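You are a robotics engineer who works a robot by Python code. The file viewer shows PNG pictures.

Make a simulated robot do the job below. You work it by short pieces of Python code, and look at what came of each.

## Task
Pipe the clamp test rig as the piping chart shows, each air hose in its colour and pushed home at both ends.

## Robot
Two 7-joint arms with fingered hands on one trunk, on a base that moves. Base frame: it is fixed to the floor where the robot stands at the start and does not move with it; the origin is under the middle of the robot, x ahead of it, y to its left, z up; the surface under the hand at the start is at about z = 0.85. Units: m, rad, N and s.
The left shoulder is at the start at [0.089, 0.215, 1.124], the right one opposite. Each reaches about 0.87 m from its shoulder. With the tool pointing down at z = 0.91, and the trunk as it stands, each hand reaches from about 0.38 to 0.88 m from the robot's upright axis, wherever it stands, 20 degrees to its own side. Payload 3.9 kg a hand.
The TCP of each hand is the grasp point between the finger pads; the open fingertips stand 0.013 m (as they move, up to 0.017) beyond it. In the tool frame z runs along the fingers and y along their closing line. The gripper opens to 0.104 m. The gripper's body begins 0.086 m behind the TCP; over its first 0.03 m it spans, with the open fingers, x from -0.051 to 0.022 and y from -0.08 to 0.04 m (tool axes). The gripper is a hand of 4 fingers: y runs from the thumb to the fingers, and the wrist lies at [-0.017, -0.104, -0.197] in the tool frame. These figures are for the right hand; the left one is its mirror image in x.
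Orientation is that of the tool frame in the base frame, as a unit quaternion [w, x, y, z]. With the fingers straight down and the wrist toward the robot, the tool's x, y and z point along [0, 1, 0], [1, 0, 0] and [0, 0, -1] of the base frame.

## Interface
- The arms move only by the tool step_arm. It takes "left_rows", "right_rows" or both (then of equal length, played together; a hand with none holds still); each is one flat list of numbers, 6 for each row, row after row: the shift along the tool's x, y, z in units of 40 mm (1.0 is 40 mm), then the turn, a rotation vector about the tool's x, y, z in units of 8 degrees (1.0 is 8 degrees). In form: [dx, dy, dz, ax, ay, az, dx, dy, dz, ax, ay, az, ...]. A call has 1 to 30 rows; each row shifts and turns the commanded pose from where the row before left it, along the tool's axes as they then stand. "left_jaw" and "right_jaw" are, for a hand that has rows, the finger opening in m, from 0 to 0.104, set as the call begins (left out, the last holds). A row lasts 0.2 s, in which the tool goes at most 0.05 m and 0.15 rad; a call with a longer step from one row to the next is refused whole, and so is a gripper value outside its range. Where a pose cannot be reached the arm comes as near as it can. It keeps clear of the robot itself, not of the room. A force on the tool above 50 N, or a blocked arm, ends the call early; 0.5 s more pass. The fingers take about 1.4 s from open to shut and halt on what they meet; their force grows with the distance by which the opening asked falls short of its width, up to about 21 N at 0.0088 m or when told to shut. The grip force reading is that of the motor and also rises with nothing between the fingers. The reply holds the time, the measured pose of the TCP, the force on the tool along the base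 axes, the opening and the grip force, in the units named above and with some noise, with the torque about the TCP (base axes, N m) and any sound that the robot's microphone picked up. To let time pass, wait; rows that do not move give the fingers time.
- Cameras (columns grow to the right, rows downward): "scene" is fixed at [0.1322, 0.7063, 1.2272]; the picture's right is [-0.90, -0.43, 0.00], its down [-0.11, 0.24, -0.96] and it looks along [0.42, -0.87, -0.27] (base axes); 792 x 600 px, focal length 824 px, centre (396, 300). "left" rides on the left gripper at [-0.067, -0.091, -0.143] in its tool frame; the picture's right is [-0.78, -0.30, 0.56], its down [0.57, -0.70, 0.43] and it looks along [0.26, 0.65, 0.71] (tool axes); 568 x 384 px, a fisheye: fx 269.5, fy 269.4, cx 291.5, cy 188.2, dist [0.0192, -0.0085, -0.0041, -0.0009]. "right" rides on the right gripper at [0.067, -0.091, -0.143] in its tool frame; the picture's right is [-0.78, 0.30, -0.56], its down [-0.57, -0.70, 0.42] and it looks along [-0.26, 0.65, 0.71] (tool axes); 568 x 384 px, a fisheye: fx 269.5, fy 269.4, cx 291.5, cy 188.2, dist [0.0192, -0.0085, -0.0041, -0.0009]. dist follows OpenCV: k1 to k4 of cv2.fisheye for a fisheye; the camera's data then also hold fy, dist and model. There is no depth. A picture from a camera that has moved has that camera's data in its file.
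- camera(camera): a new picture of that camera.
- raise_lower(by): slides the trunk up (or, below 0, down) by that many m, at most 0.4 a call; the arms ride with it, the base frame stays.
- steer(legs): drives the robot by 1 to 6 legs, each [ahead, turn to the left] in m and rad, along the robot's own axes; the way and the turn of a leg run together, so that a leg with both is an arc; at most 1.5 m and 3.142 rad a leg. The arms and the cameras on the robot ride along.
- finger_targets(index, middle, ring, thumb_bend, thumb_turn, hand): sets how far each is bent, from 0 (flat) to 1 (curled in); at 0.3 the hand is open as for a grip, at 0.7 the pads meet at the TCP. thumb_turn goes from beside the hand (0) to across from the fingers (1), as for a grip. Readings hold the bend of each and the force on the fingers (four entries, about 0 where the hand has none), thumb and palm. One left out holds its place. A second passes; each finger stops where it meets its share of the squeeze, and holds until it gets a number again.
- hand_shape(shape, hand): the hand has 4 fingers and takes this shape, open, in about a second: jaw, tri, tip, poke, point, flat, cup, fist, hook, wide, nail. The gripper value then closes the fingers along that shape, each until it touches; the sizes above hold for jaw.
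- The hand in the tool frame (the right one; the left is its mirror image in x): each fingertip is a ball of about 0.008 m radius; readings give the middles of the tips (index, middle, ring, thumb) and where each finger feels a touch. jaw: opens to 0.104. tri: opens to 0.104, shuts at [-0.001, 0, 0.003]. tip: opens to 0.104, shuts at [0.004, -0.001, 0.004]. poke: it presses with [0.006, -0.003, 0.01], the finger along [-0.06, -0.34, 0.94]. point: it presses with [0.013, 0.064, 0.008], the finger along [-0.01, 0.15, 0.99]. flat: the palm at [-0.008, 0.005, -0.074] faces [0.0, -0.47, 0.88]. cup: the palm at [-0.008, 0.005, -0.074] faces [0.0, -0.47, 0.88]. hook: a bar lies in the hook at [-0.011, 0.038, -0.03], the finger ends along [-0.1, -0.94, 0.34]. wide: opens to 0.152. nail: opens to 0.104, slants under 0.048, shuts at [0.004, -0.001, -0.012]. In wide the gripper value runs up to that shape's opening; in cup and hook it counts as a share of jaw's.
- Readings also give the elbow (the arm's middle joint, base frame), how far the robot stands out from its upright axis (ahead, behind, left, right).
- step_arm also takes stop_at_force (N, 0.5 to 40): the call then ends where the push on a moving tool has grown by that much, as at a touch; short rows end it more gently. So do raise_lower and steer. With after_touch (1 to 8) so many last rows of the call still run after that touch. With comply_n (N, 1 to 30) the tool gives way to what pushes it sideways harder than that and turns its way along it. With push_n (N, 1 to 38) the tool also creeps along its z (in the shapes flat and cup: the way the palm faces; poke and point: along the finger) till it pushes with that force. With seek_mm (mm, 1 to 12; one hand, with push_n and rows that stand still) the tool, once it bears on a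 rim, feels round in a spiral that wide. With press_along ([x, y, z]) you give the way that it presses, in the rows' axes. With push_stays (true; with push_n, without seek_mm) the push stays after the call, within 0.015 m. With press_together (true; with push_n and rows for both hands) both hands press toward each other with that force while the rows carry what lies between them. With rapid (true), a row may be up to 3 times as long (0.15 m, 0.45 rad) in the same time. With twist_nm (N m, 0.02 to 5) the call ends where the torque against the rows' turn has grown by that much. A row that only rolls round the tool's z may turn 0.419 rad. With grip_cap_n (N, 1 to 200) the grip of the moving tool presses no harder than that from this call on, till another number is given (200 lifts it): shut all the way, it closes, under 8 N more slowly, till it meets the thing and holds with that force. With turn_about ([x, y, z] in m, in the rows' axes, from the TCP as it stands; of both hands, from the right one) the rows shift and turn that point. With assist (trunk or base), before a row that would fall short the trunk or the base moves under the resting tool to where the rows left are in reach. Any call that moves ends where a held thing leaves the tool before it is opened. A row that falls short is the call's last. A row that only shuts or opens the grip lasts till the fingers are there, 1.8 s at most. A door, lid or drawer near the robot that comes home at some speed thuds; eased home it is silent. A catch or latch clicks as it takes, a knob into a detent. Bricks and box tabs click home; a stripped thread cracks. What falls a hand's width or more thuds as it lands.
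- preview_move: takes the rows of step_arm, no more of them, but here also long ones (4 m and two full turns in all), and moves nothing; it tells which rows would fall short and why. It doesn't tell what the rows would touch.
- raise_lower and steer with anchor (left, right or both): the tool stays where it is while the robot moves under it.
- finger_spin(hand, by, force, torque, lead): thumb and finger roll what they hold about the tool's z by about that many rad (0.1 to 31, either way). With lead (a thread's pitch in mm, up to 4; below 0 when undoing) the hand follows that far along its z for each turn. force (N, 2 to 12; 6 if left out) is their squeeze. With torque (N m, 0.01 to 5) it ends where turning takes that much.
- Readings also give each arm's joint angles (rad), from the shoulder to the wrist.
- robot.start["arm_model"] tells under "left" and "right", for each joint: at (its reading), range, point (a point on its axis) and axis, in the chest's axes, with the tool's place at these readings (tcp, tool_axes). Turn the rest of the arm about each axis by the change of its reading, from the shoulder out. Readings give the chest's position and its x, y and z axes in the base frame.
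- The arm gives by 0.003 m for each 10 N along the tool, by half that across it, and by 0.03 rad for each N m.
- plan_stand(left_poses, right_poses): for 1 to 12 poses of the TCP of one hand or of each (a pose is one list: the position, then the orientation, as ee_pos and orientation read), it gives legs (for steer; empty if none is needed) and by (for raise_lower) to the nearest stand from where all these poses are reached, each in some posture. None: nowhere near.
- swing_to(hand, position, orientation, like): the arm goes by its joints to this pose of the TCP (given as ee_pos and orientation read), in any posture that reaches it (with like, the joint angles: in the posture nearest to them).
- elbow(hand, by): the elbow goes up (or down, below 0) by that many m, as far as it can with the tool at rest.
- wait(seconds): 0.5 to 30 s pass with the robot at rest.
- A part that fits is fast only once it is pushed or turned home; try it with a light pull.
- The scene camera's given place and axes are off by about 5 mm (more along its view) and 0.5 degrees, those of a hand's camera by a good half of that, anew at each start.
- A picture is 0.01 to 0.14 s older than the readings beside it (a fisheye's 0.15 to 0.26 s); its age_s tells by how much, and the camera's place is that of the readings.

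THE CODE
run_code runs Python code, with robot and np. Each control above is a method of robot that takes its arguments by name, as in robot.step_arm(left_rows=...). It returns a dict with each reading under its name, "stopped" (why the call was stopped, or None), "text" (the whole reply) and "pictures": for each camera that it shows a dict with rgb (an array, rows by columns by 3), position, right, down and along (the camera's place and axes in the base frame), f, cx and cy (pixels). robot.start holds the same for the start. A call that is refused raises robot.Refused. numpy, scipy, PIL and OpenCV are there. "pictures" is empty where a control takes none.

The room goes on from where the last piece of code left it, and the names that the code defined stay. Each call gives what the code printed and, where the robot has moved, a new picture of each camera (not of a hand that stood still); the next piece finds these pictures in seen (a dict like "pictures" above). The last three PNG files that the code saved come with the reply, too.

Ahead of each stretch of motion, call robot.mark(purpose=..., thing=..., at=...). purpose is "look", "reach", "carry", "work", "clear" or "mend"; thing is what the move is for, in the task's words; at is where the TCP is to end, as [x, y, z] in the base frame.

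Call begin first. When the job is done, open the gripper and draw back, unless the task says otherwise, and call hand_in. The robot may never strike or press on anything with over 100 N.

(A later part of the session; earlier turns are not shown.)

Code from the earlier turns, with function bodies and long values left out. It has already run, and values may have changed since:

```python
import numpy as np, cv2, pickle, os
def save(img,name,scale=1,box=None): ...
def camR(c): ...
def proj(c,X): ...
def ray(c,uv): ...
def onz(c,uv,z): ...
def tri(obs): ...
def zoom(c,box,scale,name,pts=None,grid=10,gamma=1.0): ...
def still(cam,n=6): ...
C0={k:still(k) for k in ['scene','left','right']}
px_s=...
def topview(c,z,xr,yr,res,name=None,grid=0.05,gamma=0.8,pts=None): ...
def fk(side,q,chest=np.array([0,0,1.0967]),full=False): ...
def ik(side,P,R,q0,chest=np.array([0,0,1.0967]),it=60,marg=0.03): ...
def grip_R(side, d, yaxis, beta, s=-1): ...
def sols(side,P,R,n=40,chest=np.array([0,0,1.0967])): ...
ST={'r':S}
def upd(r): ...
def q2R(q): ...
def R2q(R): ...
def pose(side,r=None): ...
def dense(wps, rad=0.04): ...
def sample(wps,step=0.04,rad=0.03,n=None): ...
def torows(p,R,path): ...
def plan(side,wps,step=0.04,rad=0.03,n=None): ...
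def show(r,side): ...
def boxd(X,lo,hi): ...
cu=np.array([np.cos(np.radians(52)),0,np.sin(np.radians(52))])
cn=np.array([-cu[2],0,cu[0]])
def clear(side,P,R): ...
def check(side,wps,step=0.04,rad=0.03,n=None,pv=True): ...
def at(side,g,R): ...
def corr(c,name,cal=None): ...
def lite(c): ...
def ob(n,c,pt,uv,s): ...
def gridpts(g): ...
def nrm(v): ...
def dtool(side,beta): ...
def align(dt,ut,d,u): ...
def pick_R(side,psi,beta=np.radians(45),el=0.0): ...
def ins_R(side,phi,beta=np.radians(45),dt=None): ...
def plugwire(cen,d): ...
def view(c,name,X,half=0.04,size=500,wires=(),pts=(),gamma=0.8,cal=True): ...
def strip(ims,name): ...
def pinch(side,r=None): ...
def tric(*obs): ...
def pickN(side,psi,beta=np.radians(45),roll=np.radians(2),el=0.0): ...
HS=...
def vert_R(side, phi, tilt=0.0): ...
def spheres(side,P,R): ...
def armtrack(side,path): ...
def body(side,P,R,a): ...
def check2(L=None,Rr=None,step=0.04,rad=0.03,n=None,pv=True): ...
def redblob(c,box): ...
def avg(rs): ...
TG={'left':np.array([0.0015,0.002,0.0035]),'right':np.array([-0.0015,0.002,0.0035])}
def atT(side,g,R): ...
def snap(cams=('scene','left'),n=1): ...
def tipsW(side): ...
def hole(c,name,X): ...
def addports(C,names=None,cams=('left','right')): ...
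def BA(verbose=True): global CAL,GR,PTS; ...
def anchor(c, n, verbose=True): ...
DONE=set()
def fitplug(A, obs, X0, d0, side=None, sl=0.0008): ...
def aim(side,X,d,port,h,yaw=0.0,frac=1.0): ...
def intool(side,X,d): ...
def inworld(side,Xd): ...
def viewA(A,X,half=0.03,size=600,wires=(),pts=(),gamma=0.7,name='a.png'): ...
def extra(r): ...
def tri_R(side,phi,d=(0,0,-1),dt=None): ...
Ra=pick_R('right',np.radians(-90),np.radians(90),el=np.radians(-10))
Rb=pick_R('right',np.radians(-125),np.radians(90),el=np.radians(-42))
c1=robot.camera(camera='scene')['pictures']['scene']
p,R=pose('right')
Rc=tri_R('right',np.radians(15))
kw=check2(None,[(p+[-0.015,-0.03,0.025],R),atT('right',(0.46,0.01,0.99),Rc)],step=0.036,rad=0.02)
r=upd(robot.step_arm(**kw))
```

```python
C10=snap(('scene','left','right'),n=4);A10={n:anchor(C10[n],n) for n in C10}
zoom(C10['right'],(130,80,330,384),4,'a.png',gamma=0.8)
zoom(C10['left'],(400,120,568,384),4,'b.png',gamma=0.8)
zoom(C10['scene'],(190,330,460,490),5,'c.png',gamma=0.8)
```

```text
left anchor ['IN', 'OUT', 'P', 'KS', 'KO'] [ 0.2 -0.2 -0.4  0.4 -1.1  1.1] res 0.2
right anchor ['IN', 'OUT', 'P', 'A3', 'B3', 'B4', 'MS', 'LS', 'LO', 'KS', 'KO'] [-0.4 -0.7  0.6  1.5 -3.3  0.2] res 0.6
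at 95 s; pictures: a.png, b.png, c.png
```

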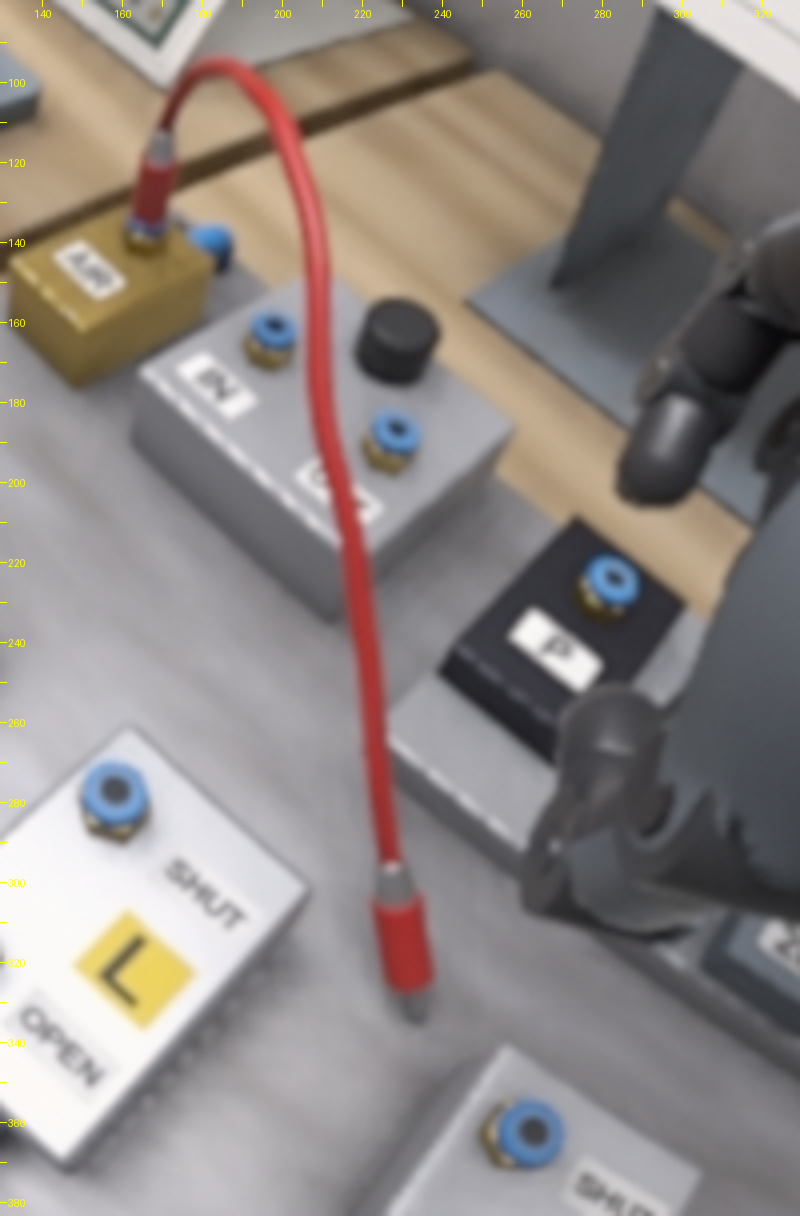

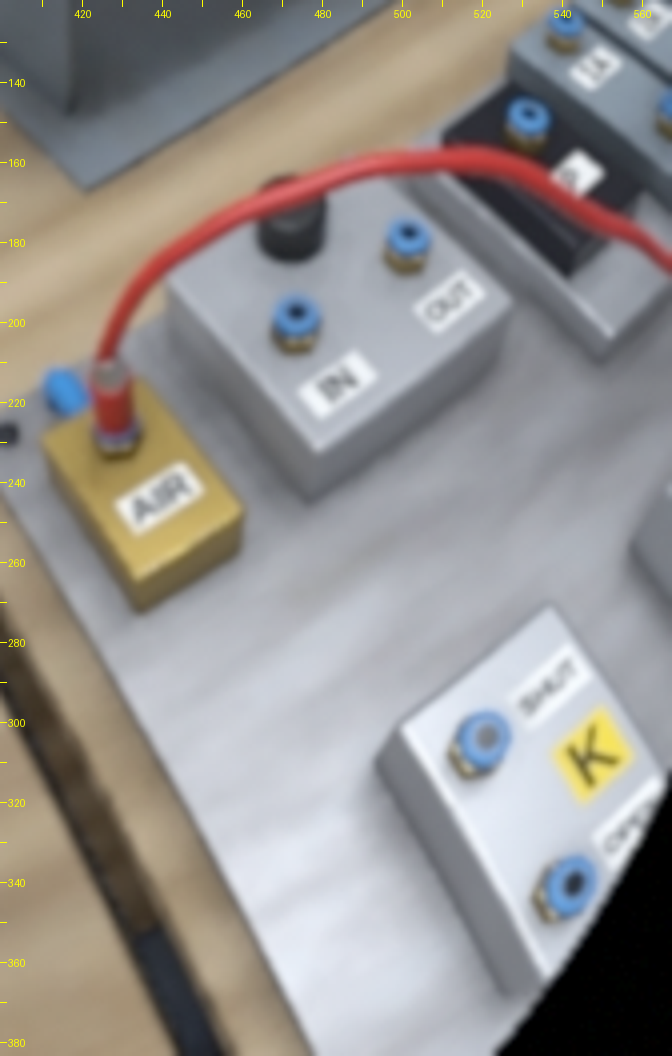

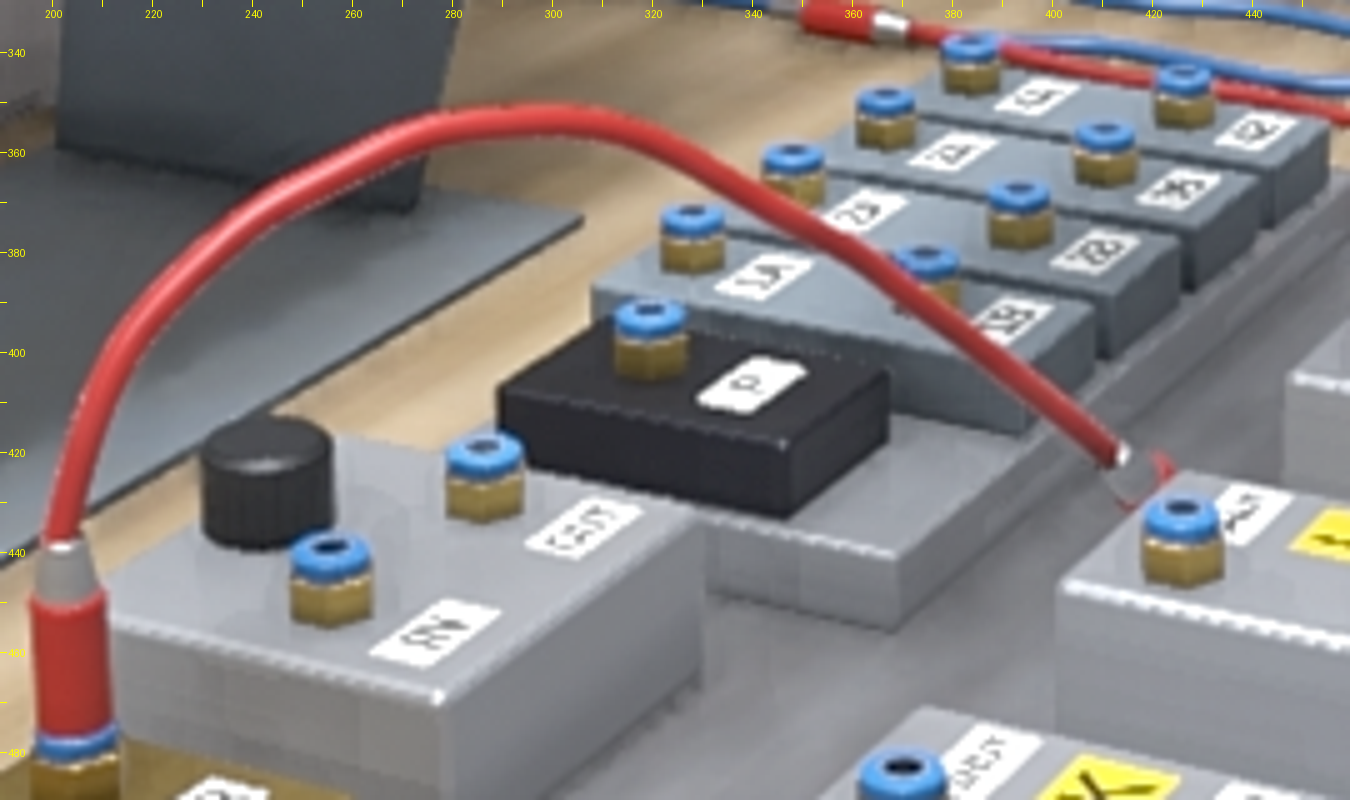

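```python
o=[('scene','top',(412.7,421.5),.5),('scene','rear',(420,427.5),.8),('right','top',(227.5,296.5),.7),('right','rear',(228.6,305),.7),('right','front',(231.3,323.5),.7),('right','tip',(233,333),.8)]
Xa,da=fitplug(A10,o,np.array([0.43,0.01,0.88]),[-.3,-.6,-.6])
# arch by rays
cs_=[(201.5,437.5),(205,418),(214,397),(232,377),(256,361.5),(280,354),(305,353.3),(330,362),(360,379.5),(390,402.5),(412,420.5)]
cr_=np.array([(169.5,111),(173,102),(178,97),(185,95),(192,98),(200,110),(205,122),(208.5,140),(209,160),(209.5,180),(214,200),(218,220),(221,245),(224,270),(227,295)])
from scipy.interpolate import splprep,splev
tck,_=splprep(cr_.T,s=2);cur=np.array(splev(np.linspace(0,1,400),tck)).T
arch=[]
for u in cs_:
    d=ray(A10['scene'],u);ts=np.arange(0.6,0.9,0.0005);Xs=A10['scene']['position']+ts[:,None]*d
    D=np.linalg.norm(proj(A10['right'],Xs)[:,None]-cur[None],axis=2).min(1);arch.append(Xs[D.argmin()])
arch=np.array(arch);print(arch,np.linalg.norm(np.diff(arch,axis=0),axis=1).sum())
for nm,uv,z in [('L corner',(206.5,301.5),0.901),('L far left',(161.5,261),0.901),('M far left',(256,341),0.901),('M far right',(304,373),0.901),('reg',(217,216.5),0.897),('manif',(227,266),0.877)]: print(nm,onz(A10['right'],uv,z))
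```

```text
res [ 0.6 -0.  -2.6 -0.7 -0.4  0.4 -0.2  0.3  0.1  0.7 -0.2 -0.   0.1 -0.3]
centre [0.4339 0.0046 0.8792] dir [-0.277 -0.586 -0.762] tip [ 0.4271 -0.0098  0.8605]
[[0.5786 0.1692 0.913 ]
 [0.5695 0.1739 0.9353]
 [0.538  0.1991 0.9698]
 [0.5359 0.1767 0.9801]
 [0.5193 0.1647 0.9927]
 [0.5103 0.1419 0.9938]
 [0.4982 0.121  0.9899]
 [0.4846 0.101  0.9776]
 [0.4693 0.073  0.954 ]
 [0.4536 0.0415 0.9224]
 [0.4407 0.0184 0.8972]] 0.325986070604412
L corner [0.421  0.0286 0.901 ]
L far left [0.4209 0.0831 0.901 ]
M far left [ 0.4203 -0.0269  0.901 ]
M far right [ 0.4203 -0.0807  0.901 ]
reg [0.504  0.0817 0.897 ]
manif [0.4763 0.039  0.877 ]
at 95 s; pictures: none, as the robot has not moved
```

```python
HS_nail=HS.copy()
def HS_tri(op=0.028):
    g=max(0,(op-0.004))/2
    return np.array([[0.008,0.009+g,0.0045,.0075],[0.009,0.026+.75*g,-0.007,.009],[0.011,0.038+.45*g,-0.036,.01],[0.012,0.024,-0.088,.012],
 [-0.011,0.009+g,0.004,.0075],[-0.011,0.027+.75*g,-0.008,.009],[-0.011,0.039+.45*g,-0.038,.01],[-0.011,0.024,-0.09,.012],
 [-0.033,0.028,-0.042,.01],[-0.031,0.002,-0.04,.009],[-0.03,-0.006,-0.056,.008],[-0.038,0.018,-0.088,.012],
 [0.0,-0.011-g,0.003,.009],[0.0,-0.028-.8*g,-0.014,.0105],[0.0,-0.043-.4*g,-0.045,.014],[0.0,-0.05,-0.085,.022],
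 [-0.03,-0.01,-0.105,.022],[0.0,-0.01,-0.105,.022],[-0.017,-0.045,-0.125,.035],[-0.017,-0.072,-0.155,.04],[-0.017,-0.104,-0.197,.05],
 [0.067,-0.091,-0.143,.012],[0.072,-0.104,-0.157,.016]])
HM={'left':HS_tri(),'right':HS_tri()}
def spheres(side,P,R):
    H=HM[side].copy()
    if side=='left':H[:,0]*=-1
    return P+H[:,:3]@R.T,H[:,3]
def cyld(X,c,r,z0,z1):
    q=np.c_[np.hypot(X[:,0]-c[0],X[:,1]-c[1])-r,np.maximum(z0-X[:,2],X[:,2]-z1)];return np.linalg.norm(np.maximum(q,0),axis=1)+np.minimum(q.max(1),0)
SKIP=set()
def clear(side,P,R):
    X,r=spheres(side,P,R)
    L=X-np.array([0.654,0,1.013]);L=np.c_[L@cu,L[:,1],L@cn]
    D=dict(wall=X[:,1]+0.622,back=0.852-X[:,0],table=boxd(X,(0.272,-0.62,0.8),(0.86,1,0.8505)),chart=boxd(L,(0,-0.215,-0.01),(0.3,0.21,0.0)),
      stand=boxd(X,(0.68,-0.14,0.85),(0.83,0.14,1.05)),plate=boxd(X,(0.295,-0.255,0.85),(0.6,0.25,0.8625)),nb=boxd(X,(0.42,0.31,0.85),(0.85,0.9,0.93)))
    B=[((0.476,-0.205,.85),(0.59,0.04,0.877)),((0.482,-0.193,.85),(0.58,-0.013,0.897)),((0.502,0,.85),(0.568,0.04,0.897)),((0.504,0.082,.85),(0.59,0.16,0.897)),((0.51,0.19,.85),(0.585,0.23,0.891))]
    for k in 'KLMN': y=PTS[k+'S'][1];B.append(((0.30,y-0.042,.85),(0.421,y+0.0125,0.901)))
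    D['blocks']=np.min([boxd(X,*b_) for b_ in B]+[cyld(X,(0.574,0.12),0.012,0.89,0.918)],0)
    D['ports']=np.min([cyld(X,PTS[k],0.0078,0.89,PTS[k][2]+(0.033 if k in DONE else 0)) for k in px_s if k not in SKIP],0)
    return {k:(round(float((v-r).min()),3),int((v-r).argmin())) for k,v in D.items()}
def dtl(side,bx,by=0.0): return nrm([(1 if side=='left' else -1)*np.tan(bx),-np.tan(by),1])
ch=np.array(ST['r']['chest position']);G=Xa-0.004*da
for bx in [15,25,35]:
  for ph in range(-60,100,15):
    R=tri_R('right',np.radians(ph),da,dtl('right',np.radians(bx),np.radians(3)));P,R=atT('right',G,R);c=clear('right',P,R)
    m=min(c.items(),key=lambda a:a[1][0]);q,ok=ik('right',P,R,ST['r']['right_joint angles'],ch)
    if m[1][0]>-0.002: print(bx,ph,m,ok,np.round(q,2))
```

```text
15 0 ('blocks', (-0.001, 1)) True [ 0.72  0.3  -1.33  1.75  0.28 -1.93  1.4 ]
15 15 ('blocks', (-0.001, 1)) True [ 0.78  0.39 -1.33  1.82  0.45 -1.79  1.26]
25 0 ('blocks', (-0.0, 1)) True [ 0.65  0.39 -1.28  1.86  0.25 -1.81  1.46]
25 15 ('blocks', (-0.001, 5)) True [ 0.71  0.48 -1.26  1.9   0.45 -1.68  1.31]
35 0 ('blocks', (0.001, 1)) True [ 0.57  0.47 -1.23  1.96  0.22 -1.68  1.51]
at 95 s; pictures: none, as the robot has not moved
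```

```python
HM['right']=HS_tri(0.021)
Rg=tri_R('right',np.radians(3),da,dtl('right',np.radians(30),np.radians(3)));P,Rg=atT('right',G,Rg);print(Rg,clear('right',P,Rg))
robot.mark(purpose='reach',thing='first red hose, second plug',at=list(P))
r=upd(robot.hand_shape(shape='tri',hand='right'))
pre=P-0.022*Rg[:,2]
kw=check2(None,[(P-0.05*Rg[:,2],Rg),(pre,Rg)],step=0.03,rad=0.01)
r=upd(robot.step_arm(**kw,right_jaw=0.021));show(r,'right');print(pose('right')[0]-pre)
C11=snap(('scene','right'),n=2);A11={n:anchor(C11[n],n) for n in C11}
viewA(A11,Xa,0.05,700,plugwire(Xa,da),list(tipsW('right'))+[G])
```

```text
[[ 0.0803  0.9715 -0.2228]
 [ 0.9878 -0.1075 -0.1126]
 [-0.1334 -0.2111 -0.9683]] {'wall': (0.589, 11), 'back': (0.358, 2), 'table': (0.019, 0), 'chart': (0.171, 3), 'stand': (0.186, 2), 'plate': (0.007, 0), 'nb': (0.223, 22), 'blocks': (0.002, 1), 'ports': (0.024, 6)}
rows 10 hand-hand (0.168, 7, 22, 22)
  right {'plate': (0.028, 9, 0), 'blocks': (0.008, 9, 12), 'ports': (0.032, 8, 5)} q [ 0.66  0.45 -1.23  1.95  0.32 -1.76  1.46] ikok True
['every row is in reach']
t 98.4 stop None right pos [0.4403 0.0119 0.9062] F [-0.3, -0.9, -0.6] T [0.0, 0.0, 0.02] open 0.022 grip 0.0
   q [0.663, 0.445, -1.227, 1.944, 0.321, -1.766, 1.457] tips [[0.0075, 0.0177, 0.0041], [-0.0108, 0.0184, 0.0043], [-0.0295, -0.0069, -0.0536], [0.0004, -0.0187, 0.0029]] ff [0.0, 0.0, 0.0, 0.0, 0.1, 0.0] chest [0.0004, 0.0018, 1.291]
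[ 0.0014  0.0004 -0.0009]
right anchor ['IN', 'P', 'NS', 'MS', 'LS', 'LO', 'KS'] [ 0.1 -0.2 -1.4  1.4  0.8 -1.1] res 0.4
scene box 374 384 scale 7.143
right box 205 185 scale 5.556
at 98 s; pictures: scene, right, a.png
```

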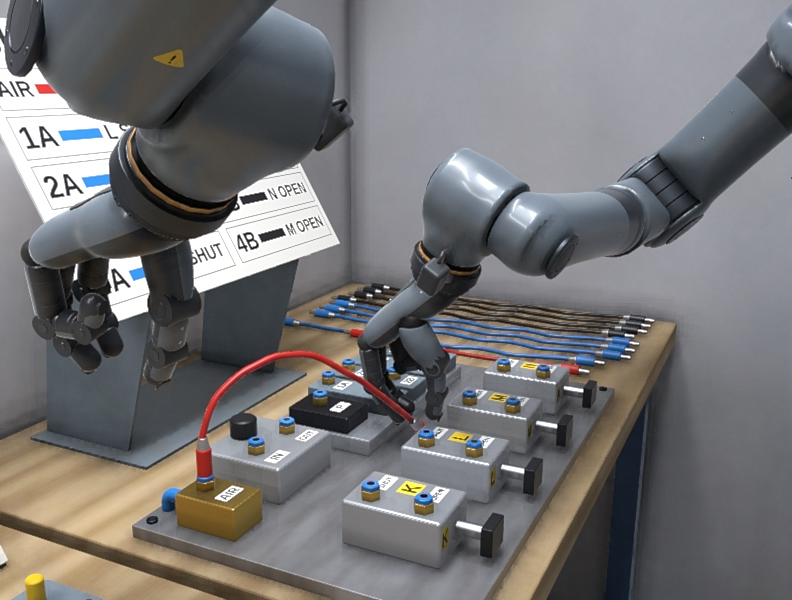

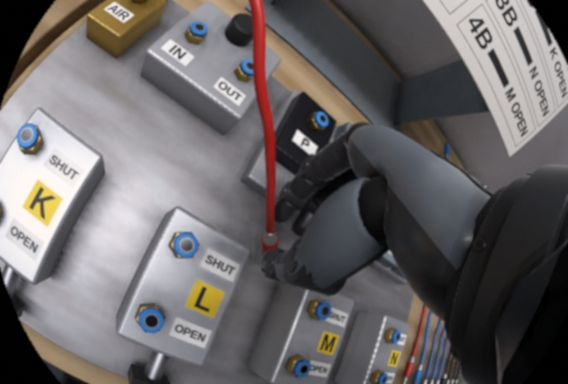

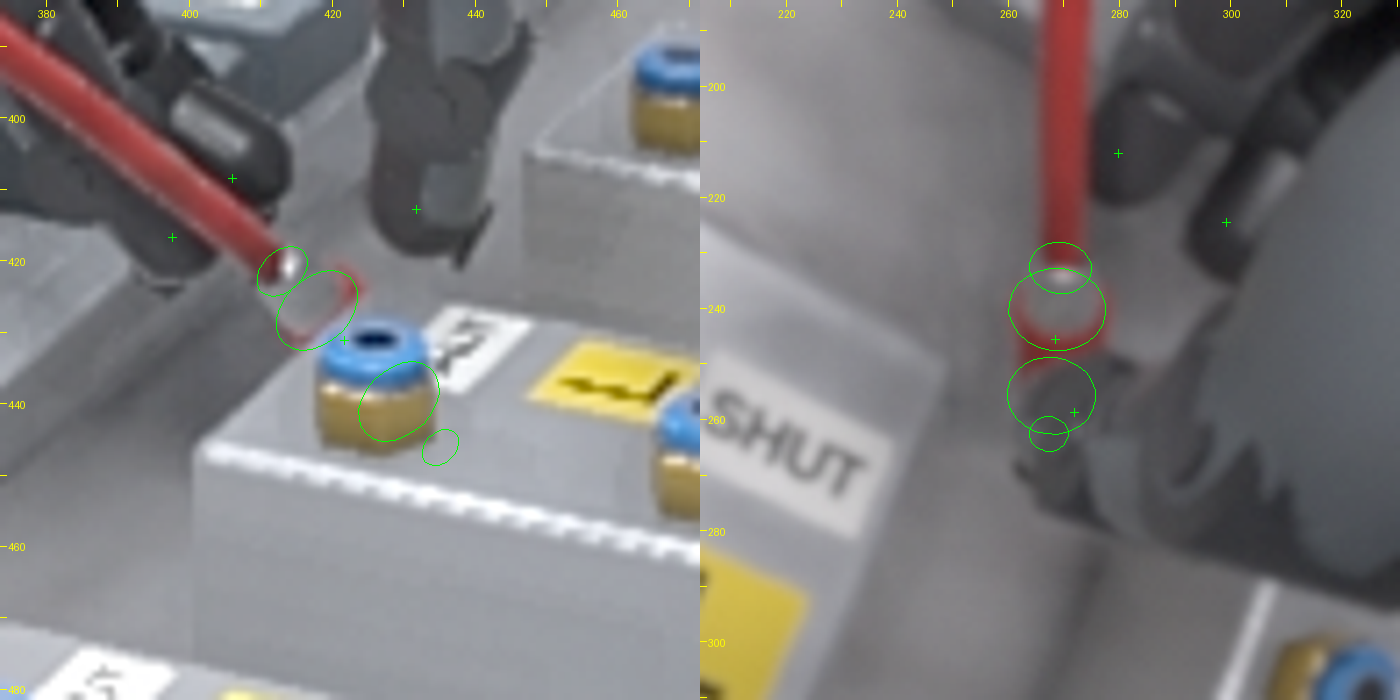

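```python
P,Rg=atT('right',Xa-0.003*da,Rg)
r=upd(robot.step_arm(right_rows=plan('right',[(P,Rg)],n=3),stop_at_force=4));show(r,'right');print(pose('right')[0]-P)
r=upd(robot.step_arm(right_rows=[0]*6,right_jaw=0.0));show(r,'right');extra(r)
C11=snap(('right',),n=1);im=view(C11['right'],'right',Xa,0.04,500,gamma=.7)
if r['right_finger forces'][0]>3 and r['right_finger forces'][1]>3:
    Ri=tri_R('right',np.radians(10));hov=PTS['IN']+[0,0,0.028+0.03]
    robot.mark(purpose='carry',thing='first red hose to IN',at=list(atT('right',hov,Ri)[0]))
    p,R=pose('right')
    kw=check2(None,[(p+[0.003,0.008,0.045],R),atT('right',(0.49,0.08,0.985),tri_R('right',np.radians(8))),atT('right',hov,Ri)],step=0.028,rad=0.02)
    r=upd(robot.step_arm(**kw));show(r,'right')
    C12=snap(('scene','left','right'),n=3);A12={n:anchor(C12[n],n) for n in C12}
    p,R=pose('right');X=p+R@TG['right']
    viewA(A12,X-[0,0,0.005],0.032,650)
im.save('b.png')
```

```text
t 99.7 stop None right pos [0.4328 0.0068 0.8858] F [0.5, -1.2, 0.4] T [-0.04, 0.0, 0.02] open 0.022 grip 0.1
   q [0.644, 0.461, -1.267, 1.927, 0.298, -1.717, 1.48] tips [[0.0075, 0.0177, 0.0041], [-0.0108, 0.0184, 0.0043], [-0.0295, -0.0069, -0.0536], [0.0004, -0.0187, 0.0029]] ff [0.0, 0.6, 0.0, 0.0, 0.0, 0.0] chest [0.0001, 0.0014, 1.2909]
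[-0.0009 -0.0016  0.0007]
t 101.2 stop None right pos [0.4328 0.007  0.8858] F [0.1, 0.2, -0.2] T [-0.02, 0.03, 0.02] open 0.0 grip 15.7
   q [0.644, 0.461, -1.267, 1.927, 0.298, -1.717, 1.48] tips [[0.0081, 0.0055, 0.0038], [-0.011, 0.0042, 0.0048], [-0.0295, -0.0069, -0.0536], [-0.0001, -0.0073, 0.003]] ff [0.0, 0.1, 0.0, 0.0, 0.0, 0.0] chest [0.0003, 0.0016, 1.2909]
{'left_mean force': [0.02, -0.05, 0.0], 'right_mean force': [-0.01, -0.09, -0.01], "right joints allow a turn about the tool's z of": [1.396, -4.363]}
right box 228 180 scale 4.464
at 101 s; pictures: scene, right, b.png
```

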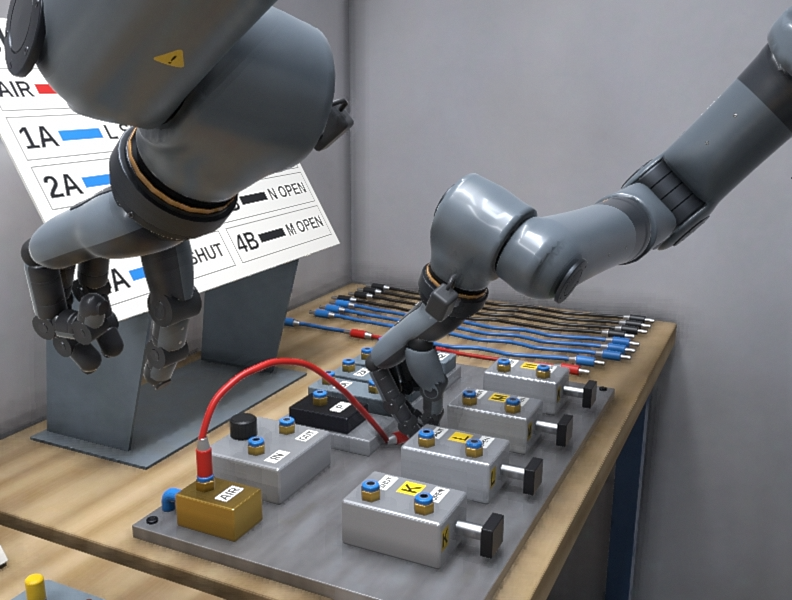

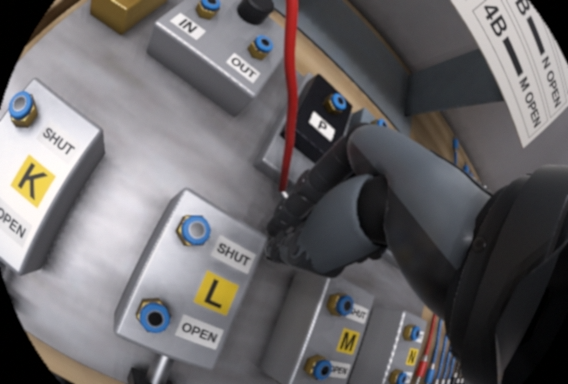

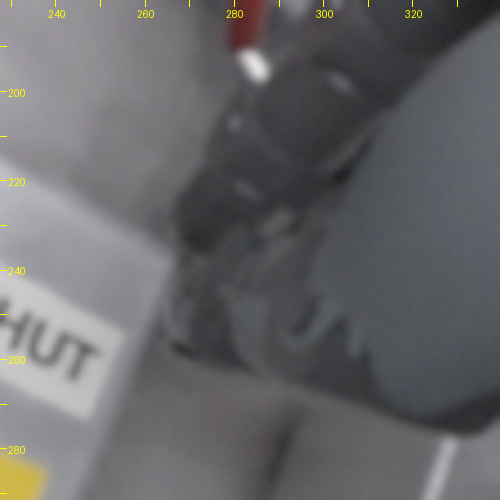

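```python
robot.mark(purpose='mend',thing='first red hose, second plug',at=[0.44,0.0,0.945])
p,R=pose('right')
r=upd(robot.step_arm(right_rows=plan('right',[(p+[0.003,-0.004,0.055],R)],n=4)));show(r,'right')
C11=snap(('scene','right'),n=3);A11={n:anchor(C11[n],n) for n in C11}
viewA(A11,np.array([0.46,0.02,0.88]),0.07,800)
```

```text
t 102.5 stop None right pos [0.4364 0.0032 0.939 ] F [0.2, 0.3, 0.0] T [0.0, -0.03, 0.01] open 0.0 grip 21.6
   q [0.691, 0.48, -1.187, 2.037, 0.374, -1.84, 1.456] tips [[0.0073, 0.0042, 0.0038], [-0.0104, 0.0011, 0.002], [-0.0302, -0.005, -0.0646], [-0.0001, -0.003, 0.0023]] ff [0.0, 0.1, 0.0, 0.0, 0.1, 0.0] chest [0.0003, 0.0016, 1.2903]
right anchor ['IN', 'P', 'NS', 'NO', 'MS', 'MO', 'LS', 'LO', 'KS'] [-0.4  0.4  0.6 -0.4  1.7  0.3] res 0.6
scene box 325 365 scale 5.882
right box 162 128 scale 5.063
at 102 s; pictures: scene, right, a.png
```

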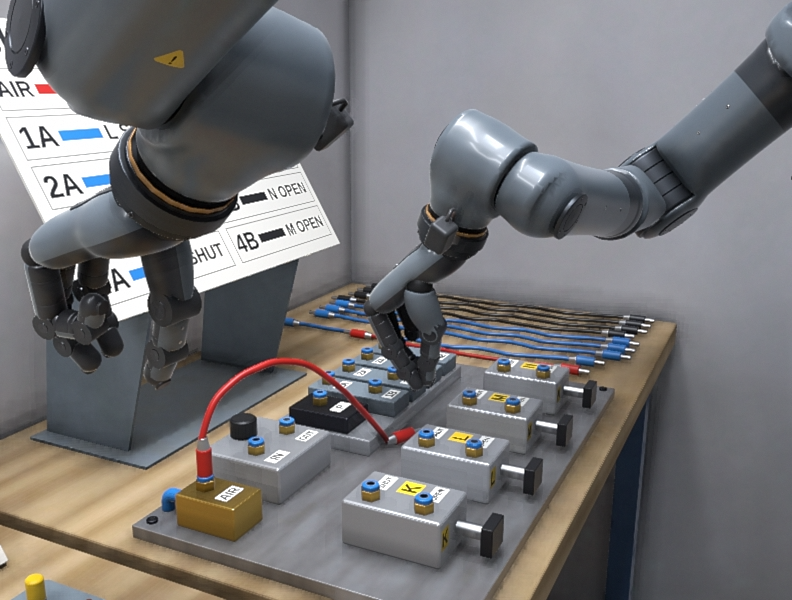

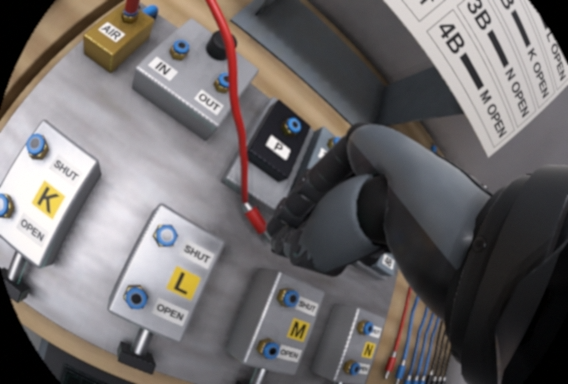

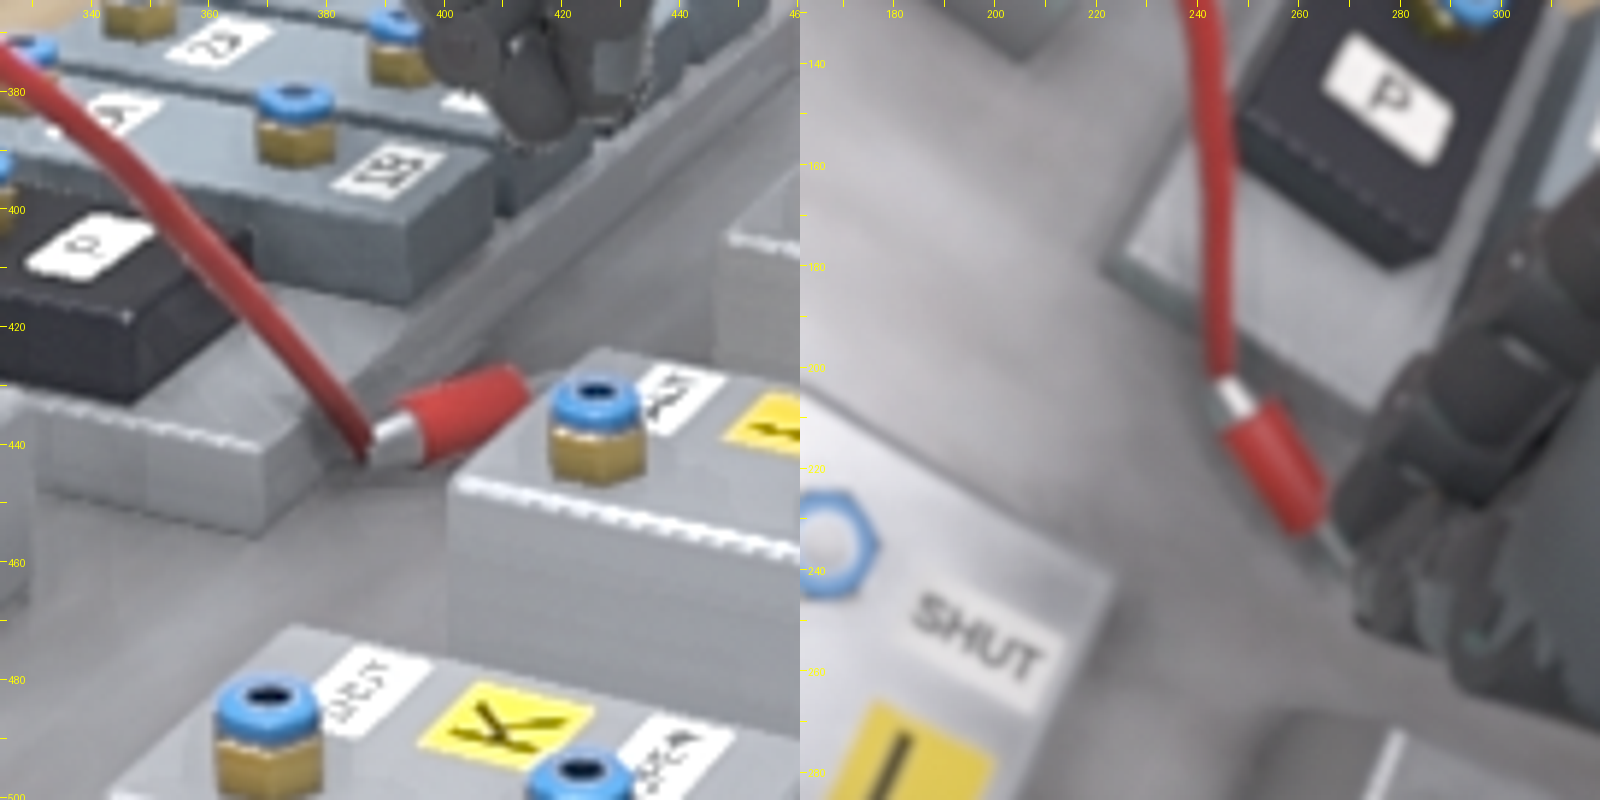

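```python
from scipy.ndimage import distance_transform_edt as edt, map_coordinates as mc, gaussian_filter as gf
def cmask(c,col):
    im=c['rgb'].astype(float);R_,G_,B_=im[...,0],im[...,1],im[...,2]
    if col=='red': return (R_>1.5*G_)&(R_>1.5*B_)&(R_>45)
    if col=='blue': return (B_>1.45*R_)&(B_>1.12*G_)&(B_>50)
def trace(A,col,lo,hi,res=0.002):
    g=np.stack(np.meshgrid(*[np.arange(a,b_,res) for a,b_ in zip(lo,hi)],indexing='ij'),-1).reshape(-1,3)
    for n,c in A.items():
        uv=proj(c,g);m=cmask(c,col);ins=(uv[:,0]>0)&(uv[:,1]>0)&(uv[:,0]<m.shape[1]-1)&(uv[:,1]<m.shape[0]-1)
        v=mc(m.astype(float),[uv[:,1],uv[:,0]],order=1);g=g[(v>0.5)&ins]
    return g
C11=snap(('scene','left','right'),n=2);A11={n:anchor(C11[n],n,False) for n in C11}
g=trace({k:A11[k] for k in ['scene','left']},'red',(0.43,0.0,0.87),(0.57,0.22,1.03))
for y in np.arange(0.2,0.03,-0.015):
    s=g[np.abs(g[:,1]-y)<0.002]
    if len(s): print(np.round(s.mean(0),3),np.round(s.std(0),3))
viewA(A11,np.array([0.5,0.12,0.95]),0.15,600,pts=g[::15])
```

```text
[0.545 0.2   0.948] [0.009 0.    0.024]
[0.548 0.185 0.955] [0.013 0.001 0.02 ]
[0.531 0.169 0.98 ] [0.01  0.001 0.011]
[0.523 0.155 0.985] [0.017 0.001 0.009]
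[0.521 0.139 0.984] [0.005 0.001 0.004]
[0.513 0.125 0.982] [0.005 0.001 0.003]
[0.506 0.109 0.976] [0.006 0.001 0.002]
[0.501 0.095 0.965] [0.006 0.001 0.003]
[0.495 0.079 0.948] [0.007 0.001 0.003]
[0.489 0.065 0.935] [0.004 0.001 0.003]
[0.485 0.049 0.916] [0.006 0.001 0.003]
[0.478 0.035 0.897] [0.006 0.001 0.004]
scene box 139 229 scale 1.818
left box 384 56 scale 2.326
right box -22 -156 scale 1.389
at 102 s; pictures: a.png
```

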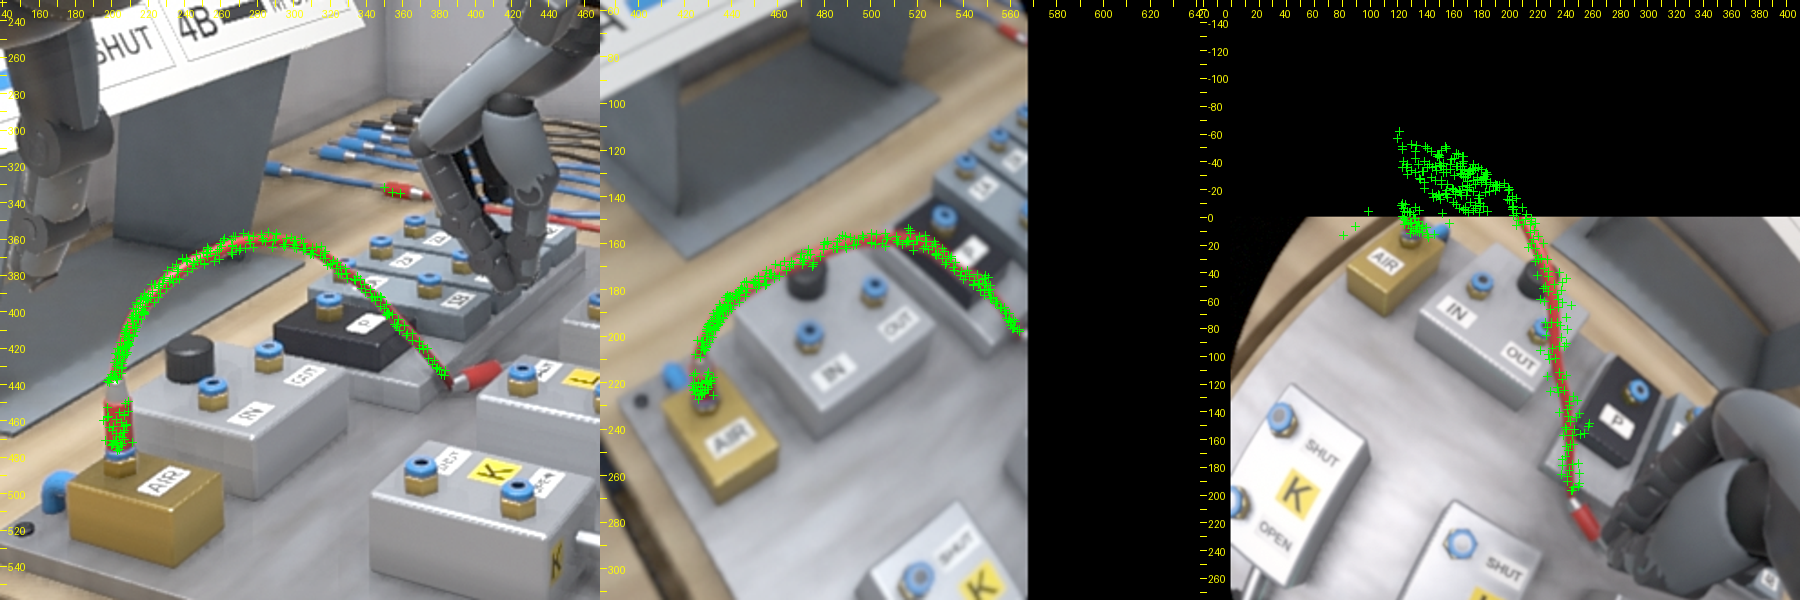

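```python
HM['left']=HS_tri(0.045)
RL=vert_R('left',np.radians(-22),np.radians(15));PLc=np.array([0.516,0.132,0.963])
SC=corr(C0['scene'],'scene')['position']
def blockers(side,q,targets):
    ch=np.array(ST['r']['chest position']);P,R,pts,_=fk(side,q,ch,True);t=np.linspace(0,1,8)[:,None]
    X=np.r_[pts[1]*(1-t)+pts[3]*t,pts[3]*(1-t)+pts[5]*t];out=[]
    for T in targets:
        d=nrm(np.array(T)-SC);v=X-SC;out.append(np.min(np.linalg.norm(v-np.outer(v@d,d),axis=1))-0.06)
    return min(out)
np.set_printoptions(precision=2)
o=sols('left',PLc,RL,40,ch)
for q,e,m in sorted(o,key=lambda a:a[1][2]): print(q,e,round(m,2),round(blockers('left',q,[(0.47,0.03,0.98),PTS['IN']]),3))
np.set_printoptions(precision=4)
```

```text
[ 0.1  -0.1  -0.06  2.05  0.3  -1.58 -0.14] [0.13 0.19 1.01] 0.3 -0.005
[ 0.08  0.17 -0.19  2.08  0.47 -1.47  0.08] [0.13 0.27 1.01] 0.43 -0.013
[ 0.09  0.2  -0.2   2.08  0.49 -1.46  0.1 ] [0.13 0.28 1.01] 0.43 -0.013
[ 0.1   0.17  0.11  1.88 -2.52  1.46  2.9 ] [0.13 0.28 1.01] 0.11 -0.013
[ 0.1   0.2   0.09  1.88 -2.5   1.44  2.92] [0.13 0.28 1.01] 0.09 -0.014
[ 0.11  0.23  0.07  1.88 -2.48  1.43  2.94] [0.13 0.29 1.01] 0.06 -0.016
[ 0.12 -0.25  0.02  2.04  0.19 -1.62 -0.26] [0.13 0.15 1.02] 0.15 0.002
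[ 0.13 -0.3   0.05  2.03  0.16 -1.63 -0.29] [0.13 0.14 1.02] 0.11 0.004
[ 0.14 -0.33  0.07  2.03  0.13 -1.63 -0.32] [0.14 0.13 1.02] 0.07 0.006
[ 0.15 -0.35  0.08  2.02  0.12 -1.63 -0.34] [0.14 0.13 1.02] 0.06 0.007
[ 0.27  0.87 -0.37  1.84 -2.08  1.02 -2.95] [0.17 0.43 1.11] 0.05 -0.026
[ 0.31  0.94 -0.44  1.83 -2.04  0.97 -2.91] [0.18 0.44 1.13] 0.09 -0.022
[ 0.31  0.94 -0.44  1.83 -2.03  0.97 -2.91] [0.18 0.45 1.13] 0.09 -0.021
[ 0.33  0.96 -0.46  1.83 -2.02  0.95 -2.9 ] [0.18 0.45 1.14] 0.1 -0.02
[ 0.43  1.13 -0.82  2.16  0.82 -0.83  0.79] [0.18 0.47 1.18] 0.36 -0.008
[ 0.47  1.12 -0.68  1.84 -1.92  0.8  -2.81] [0.2  0.47 1.18] 0.2 -0.006
[ 0.46  1.16 -0.85  2.16  0.82 -0.81  0.81] [0.19 0.47 1.18] 0.36 -0.005
[ 0.55  1.22 -0.97  2.16  0.82 -0.74  0.88] [0.2  0.48 1.21] 0.35 0.007
[ 0.62  1.26 -1.05  2.16  0.81 -0.7   0.93] [0.2  0.48 1.22] 0.35 0.016
[ 1.05  1.36 -1.57  2.16  0.69 -0.48  1.22] [0.23 0.47 1.29] 0.35 0.06
[ 1.31  1.36 -1.88  2.14  0.54 -0.37  1.44] [0.25 0.46 1.33] 0.37 0.061
[ 1.32  1.36 -1.89  2.14  0.54 -0.37  1.45] [0.25 0.46 1.33] 0.38 0.061
[ 1.71  1.24 -2.38  1.99 -0.21 -0.14  2.36] [0.28 0.43 1.38] 0.18 0.061
[ 2.01  0.98 -2.44  1.94 -2.78  0.12 -0.98] [0.31 0.35 1.45] 0.08 0.061
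at 102 s; pictures: none, as the robot has not moved
```

```python
robot.mark(purpose='reach',thing='first red hose, arch',at=list(PLc))
r=upd(robot.swing_to(hand='left',position=[0.505,0.17,1.08],orientation=R2q(RL),like=[1.1,1.45,-1.45,2.16,0.8,-0.55,1.05]));show(r,'left');print(r['left_elbow'])
kw=check2([((0.514,0.137,1.02),RL),(PLc,RL)],None,step=0.03,rad=0.02)
r=upd(robot.step_arm(**kw,left_jaw=0.045));show(r,'left')
```

```text
t 106.6 stop None left pos [0.5047 0.1705 1.08  ] F [0.3, 0.0, -0.7] T [-0.02, 0.03, -0.01] open 0.0319 grip 0.0
   q [0.853, 1.611, -1.002, 2.353, 1.276, -0.695, 0.813] tips [[-0.0085, 0.0228, 0.0045], [0.0106, 0.0228, 0.0038], [0.031, -0.0073, -0.0545], [0.0012, -0.024, 0.0028]] ff [0.0, 0.1, 0.0, 0.0, 0.0, 0.0] chest [0.0002, 0.0015, 1.2903]
[0.171, 0.497, 1.324]
rows 7 hand-hand (0.028, 6, 22, 22)
  left {'blocks': (0.034, 6, 4)} q [ 0.7   1.29 -1.15  2.17  0.8  -0.65  0.98] ikok True
['every row is in reach']
t 108.4 stop None left pos [0.5183 0.1306 0.9643] F [-0.1, 0.4, -0.3] T [0.04, -0.04, 0.02] open 0.0443 grip 0.0
   q [0.681, 1.286, -1.124, 2.162, 0.801, -0.653, 0.965] tips [[-0.0106, 0.03, 0.0034], [0.0112, 0.0304, 0.0045], [0.031, -0.0073, -0.0545], [-0.0004, -0.0313, 0.0023]] ff [0.1, 0.1, 0.0, 0.0, 0.1, 0.1] chest [0.0003, 0.0015, 1.2903]
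at 108 s; pictures: scene, left
```

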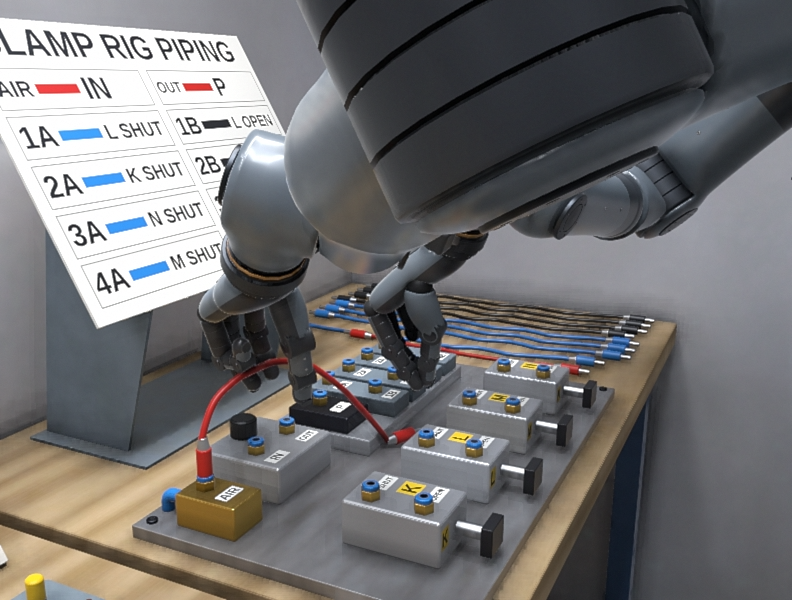

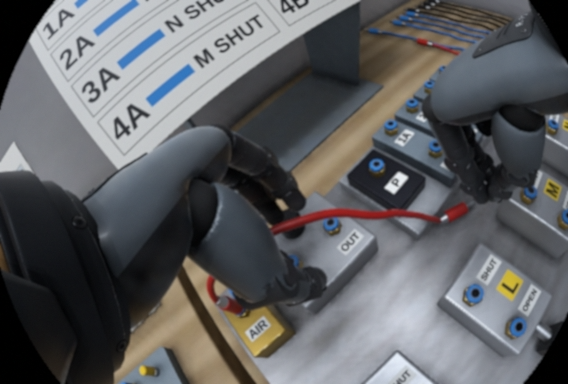

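```python
robot.mark(purpose='carry',thing='first red hose, arch',at=[0.515,0.14,1.04])
r=upd(robot.step_arm(left_rows=[0]*6,left_jaw=0.001));show(r,'left')
HM['left']=HS_tri(0.004);HM['right']=HS_tri(0.035)
RL2=vert_R('left',np.radians(-22),np.radians(28))
kw=check2([((0.515,0.14,1.04),RL2)],[((0.45,-0.055,0.985),tri_R('right',np.radians(5)))],step=0.015)
r=upd(robot.step_arm(**kw,right_jaw=0.035));show(r,'left');show(r,'right');print(r['left_elbow'])
```

```text
t 110.9 stop None left pos [0.5179 0.1309 0.9642] F [-1.0, 0.1, 0.4] T [0.03, -0.03, 0.01] open 0.0003 grip 0.6
   q [0.679, 1.286, -1.124, 2.164, 0.799, -0.653, 0.967] tips [[-0.0068, 0.0028, 0.0043], [0.011, 0.0006, 0.0054], [0.031, -0.0073, -0.0545], [-0.0004, -0.0084, 0.0038]] ff [0.0, 0.0, 0.1, 0.1, 0.1, 0.0] chest [0.0003, 0.0015, 1.2903]
rows 15 hand-hand (0.033, 0, 22, 22)
  left {} q [ 0.79  1.47 -1.04  2.22  1.39 -0.54  0.73] ikok True
  right {'blocks': (0.035, 0, 4), 'ports': (0.034, 2, 12)} q [ 0.39  0.99 -1.09  2.39 -0.01 -1.18  1.47] ikok True
['every row is in reach']
t 114.9 stop None left pos [0.516  0.1452 1.0327] F [2.2, 6.1, -12.2] T [-0.14, 0.08, 0.02] open 0.0003 grip 21.4
   q [0.817, 1.485, -1.087, 2.21, 1.412, -0.518, 0.723] tips [[-0.007, 0.002, 0.0045], [0.0111, -0.0008, 0.0039], [0.0299, -0.0045, -0.0645], [0.0004, -0.0052, 0.0037]] ff [0.0, 0.0, 0.0, 0.0, 0.0, 0.1] chest [0.001, 0.0013, 1.2915]
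t 114.9 stop None right pos [ 0.4495 -0.0543  0.9864] F [0.2, 0.2, -0.2] T [-0.03, -0.01, -0.02] open 0.0348 grip 0.1
   q [0.384, 0.981, -1.084, 2.398, -0.005, -1.19, 1.459] tips [[0.0084, 0.0243, 0.0038], [-0.0116, 0.0247, 0.0041], [-0.0307, -0.0069, -0.0542], [-0.0001, -0.0266, 0.0031]] ff [0.0, 0.0, 0.1, 0.0, 0.0, 0.0] chest [0.001, 0.0013, 1.2915]
[0.1881, 0.4943, 1.2959]
at 115 s; pictures: scene, right, left
```

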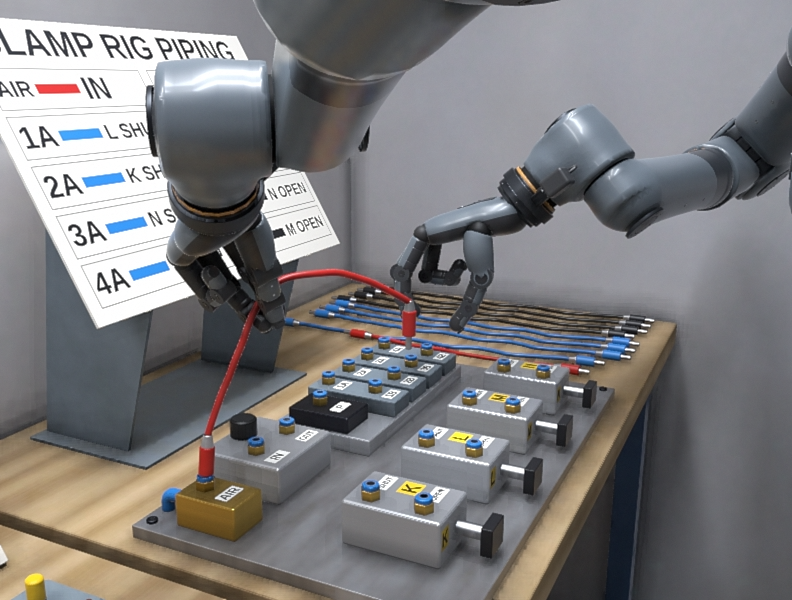

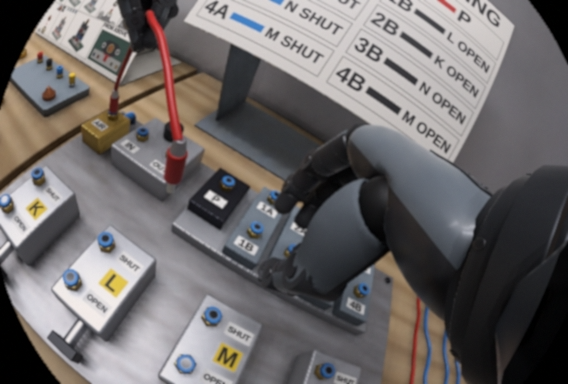

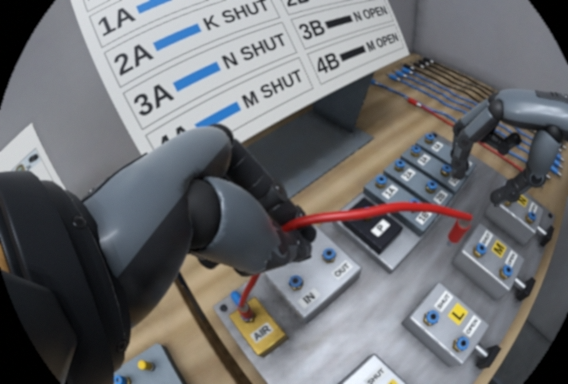

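```python
p,R=pose('left');v=nrm(PTS['AIR']+[0,0,0.034]-p)
r=upd(robot.step_arm(left_rows=plan('left',[(p+0.018*v,R)],n=3)));show(r,'left');extra(r)
C12=snap(('scene','left','right'),n=1)
for i in range(6):
    c=robot.camera(camera='scene');print(redblob(c['pictures']['scene'],(380,295,450,360)))
C12=snap(('scene','left','right'),n=2);A12={n:anchor(C12[n],n,False) for n in C12}
viewA(A12,np.array([0.455,0.02,0.98]),0.06,650)
view(C12['scene'],'scene',PTS['AIR']+[0,0,0.02],0.035,500).save('b.png')
```

```text
t 117.1 stop None left pos [0.5198 0.1493 1.0246] F [0.3, -0.3, 1.1] T [0.03, -0.02, 0.05] open 0.0003 grip 21.6
   q [0.805, 1.473, -1.093, 2.178, 1.428, -0.501, 0.675] tips [[-0.007, 0.002, 0.0045], [0.0108, -0.0007, 0.0037], [0.0299, -0.0045, -0.0645], [0.0004, -0.0052, 0.0037]] ff [0.1, 0.0, 0.0, 0.1, 0.1, 0.0] chest [-0.0001, 0.0004, 1.2923]
{"left joints allow a turn about the tool's z of": [0.0, -2.443]}
(np.float64(413.5), np.float64(348.5))
(np.float64(410.5), np.float64(348.5))
(np.float64(413.1119402985075), np.float64(348.85074626865674))
(np.float64(413.1119402985075), np.float64(348.85074626865674))
(np.float64(413.1119402985075), np.float64(348.85074626865674))
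(np.float64(413.13483146067415), np.float64(348.8314606741573))
scene box 337 278 scale 5.328
left box 392 156 scale 5.417
right box 116 101 scale 4.062
scene box 163 411 scale 6.25
at 119 s; pictures: scene, left, a.png, b.png
```

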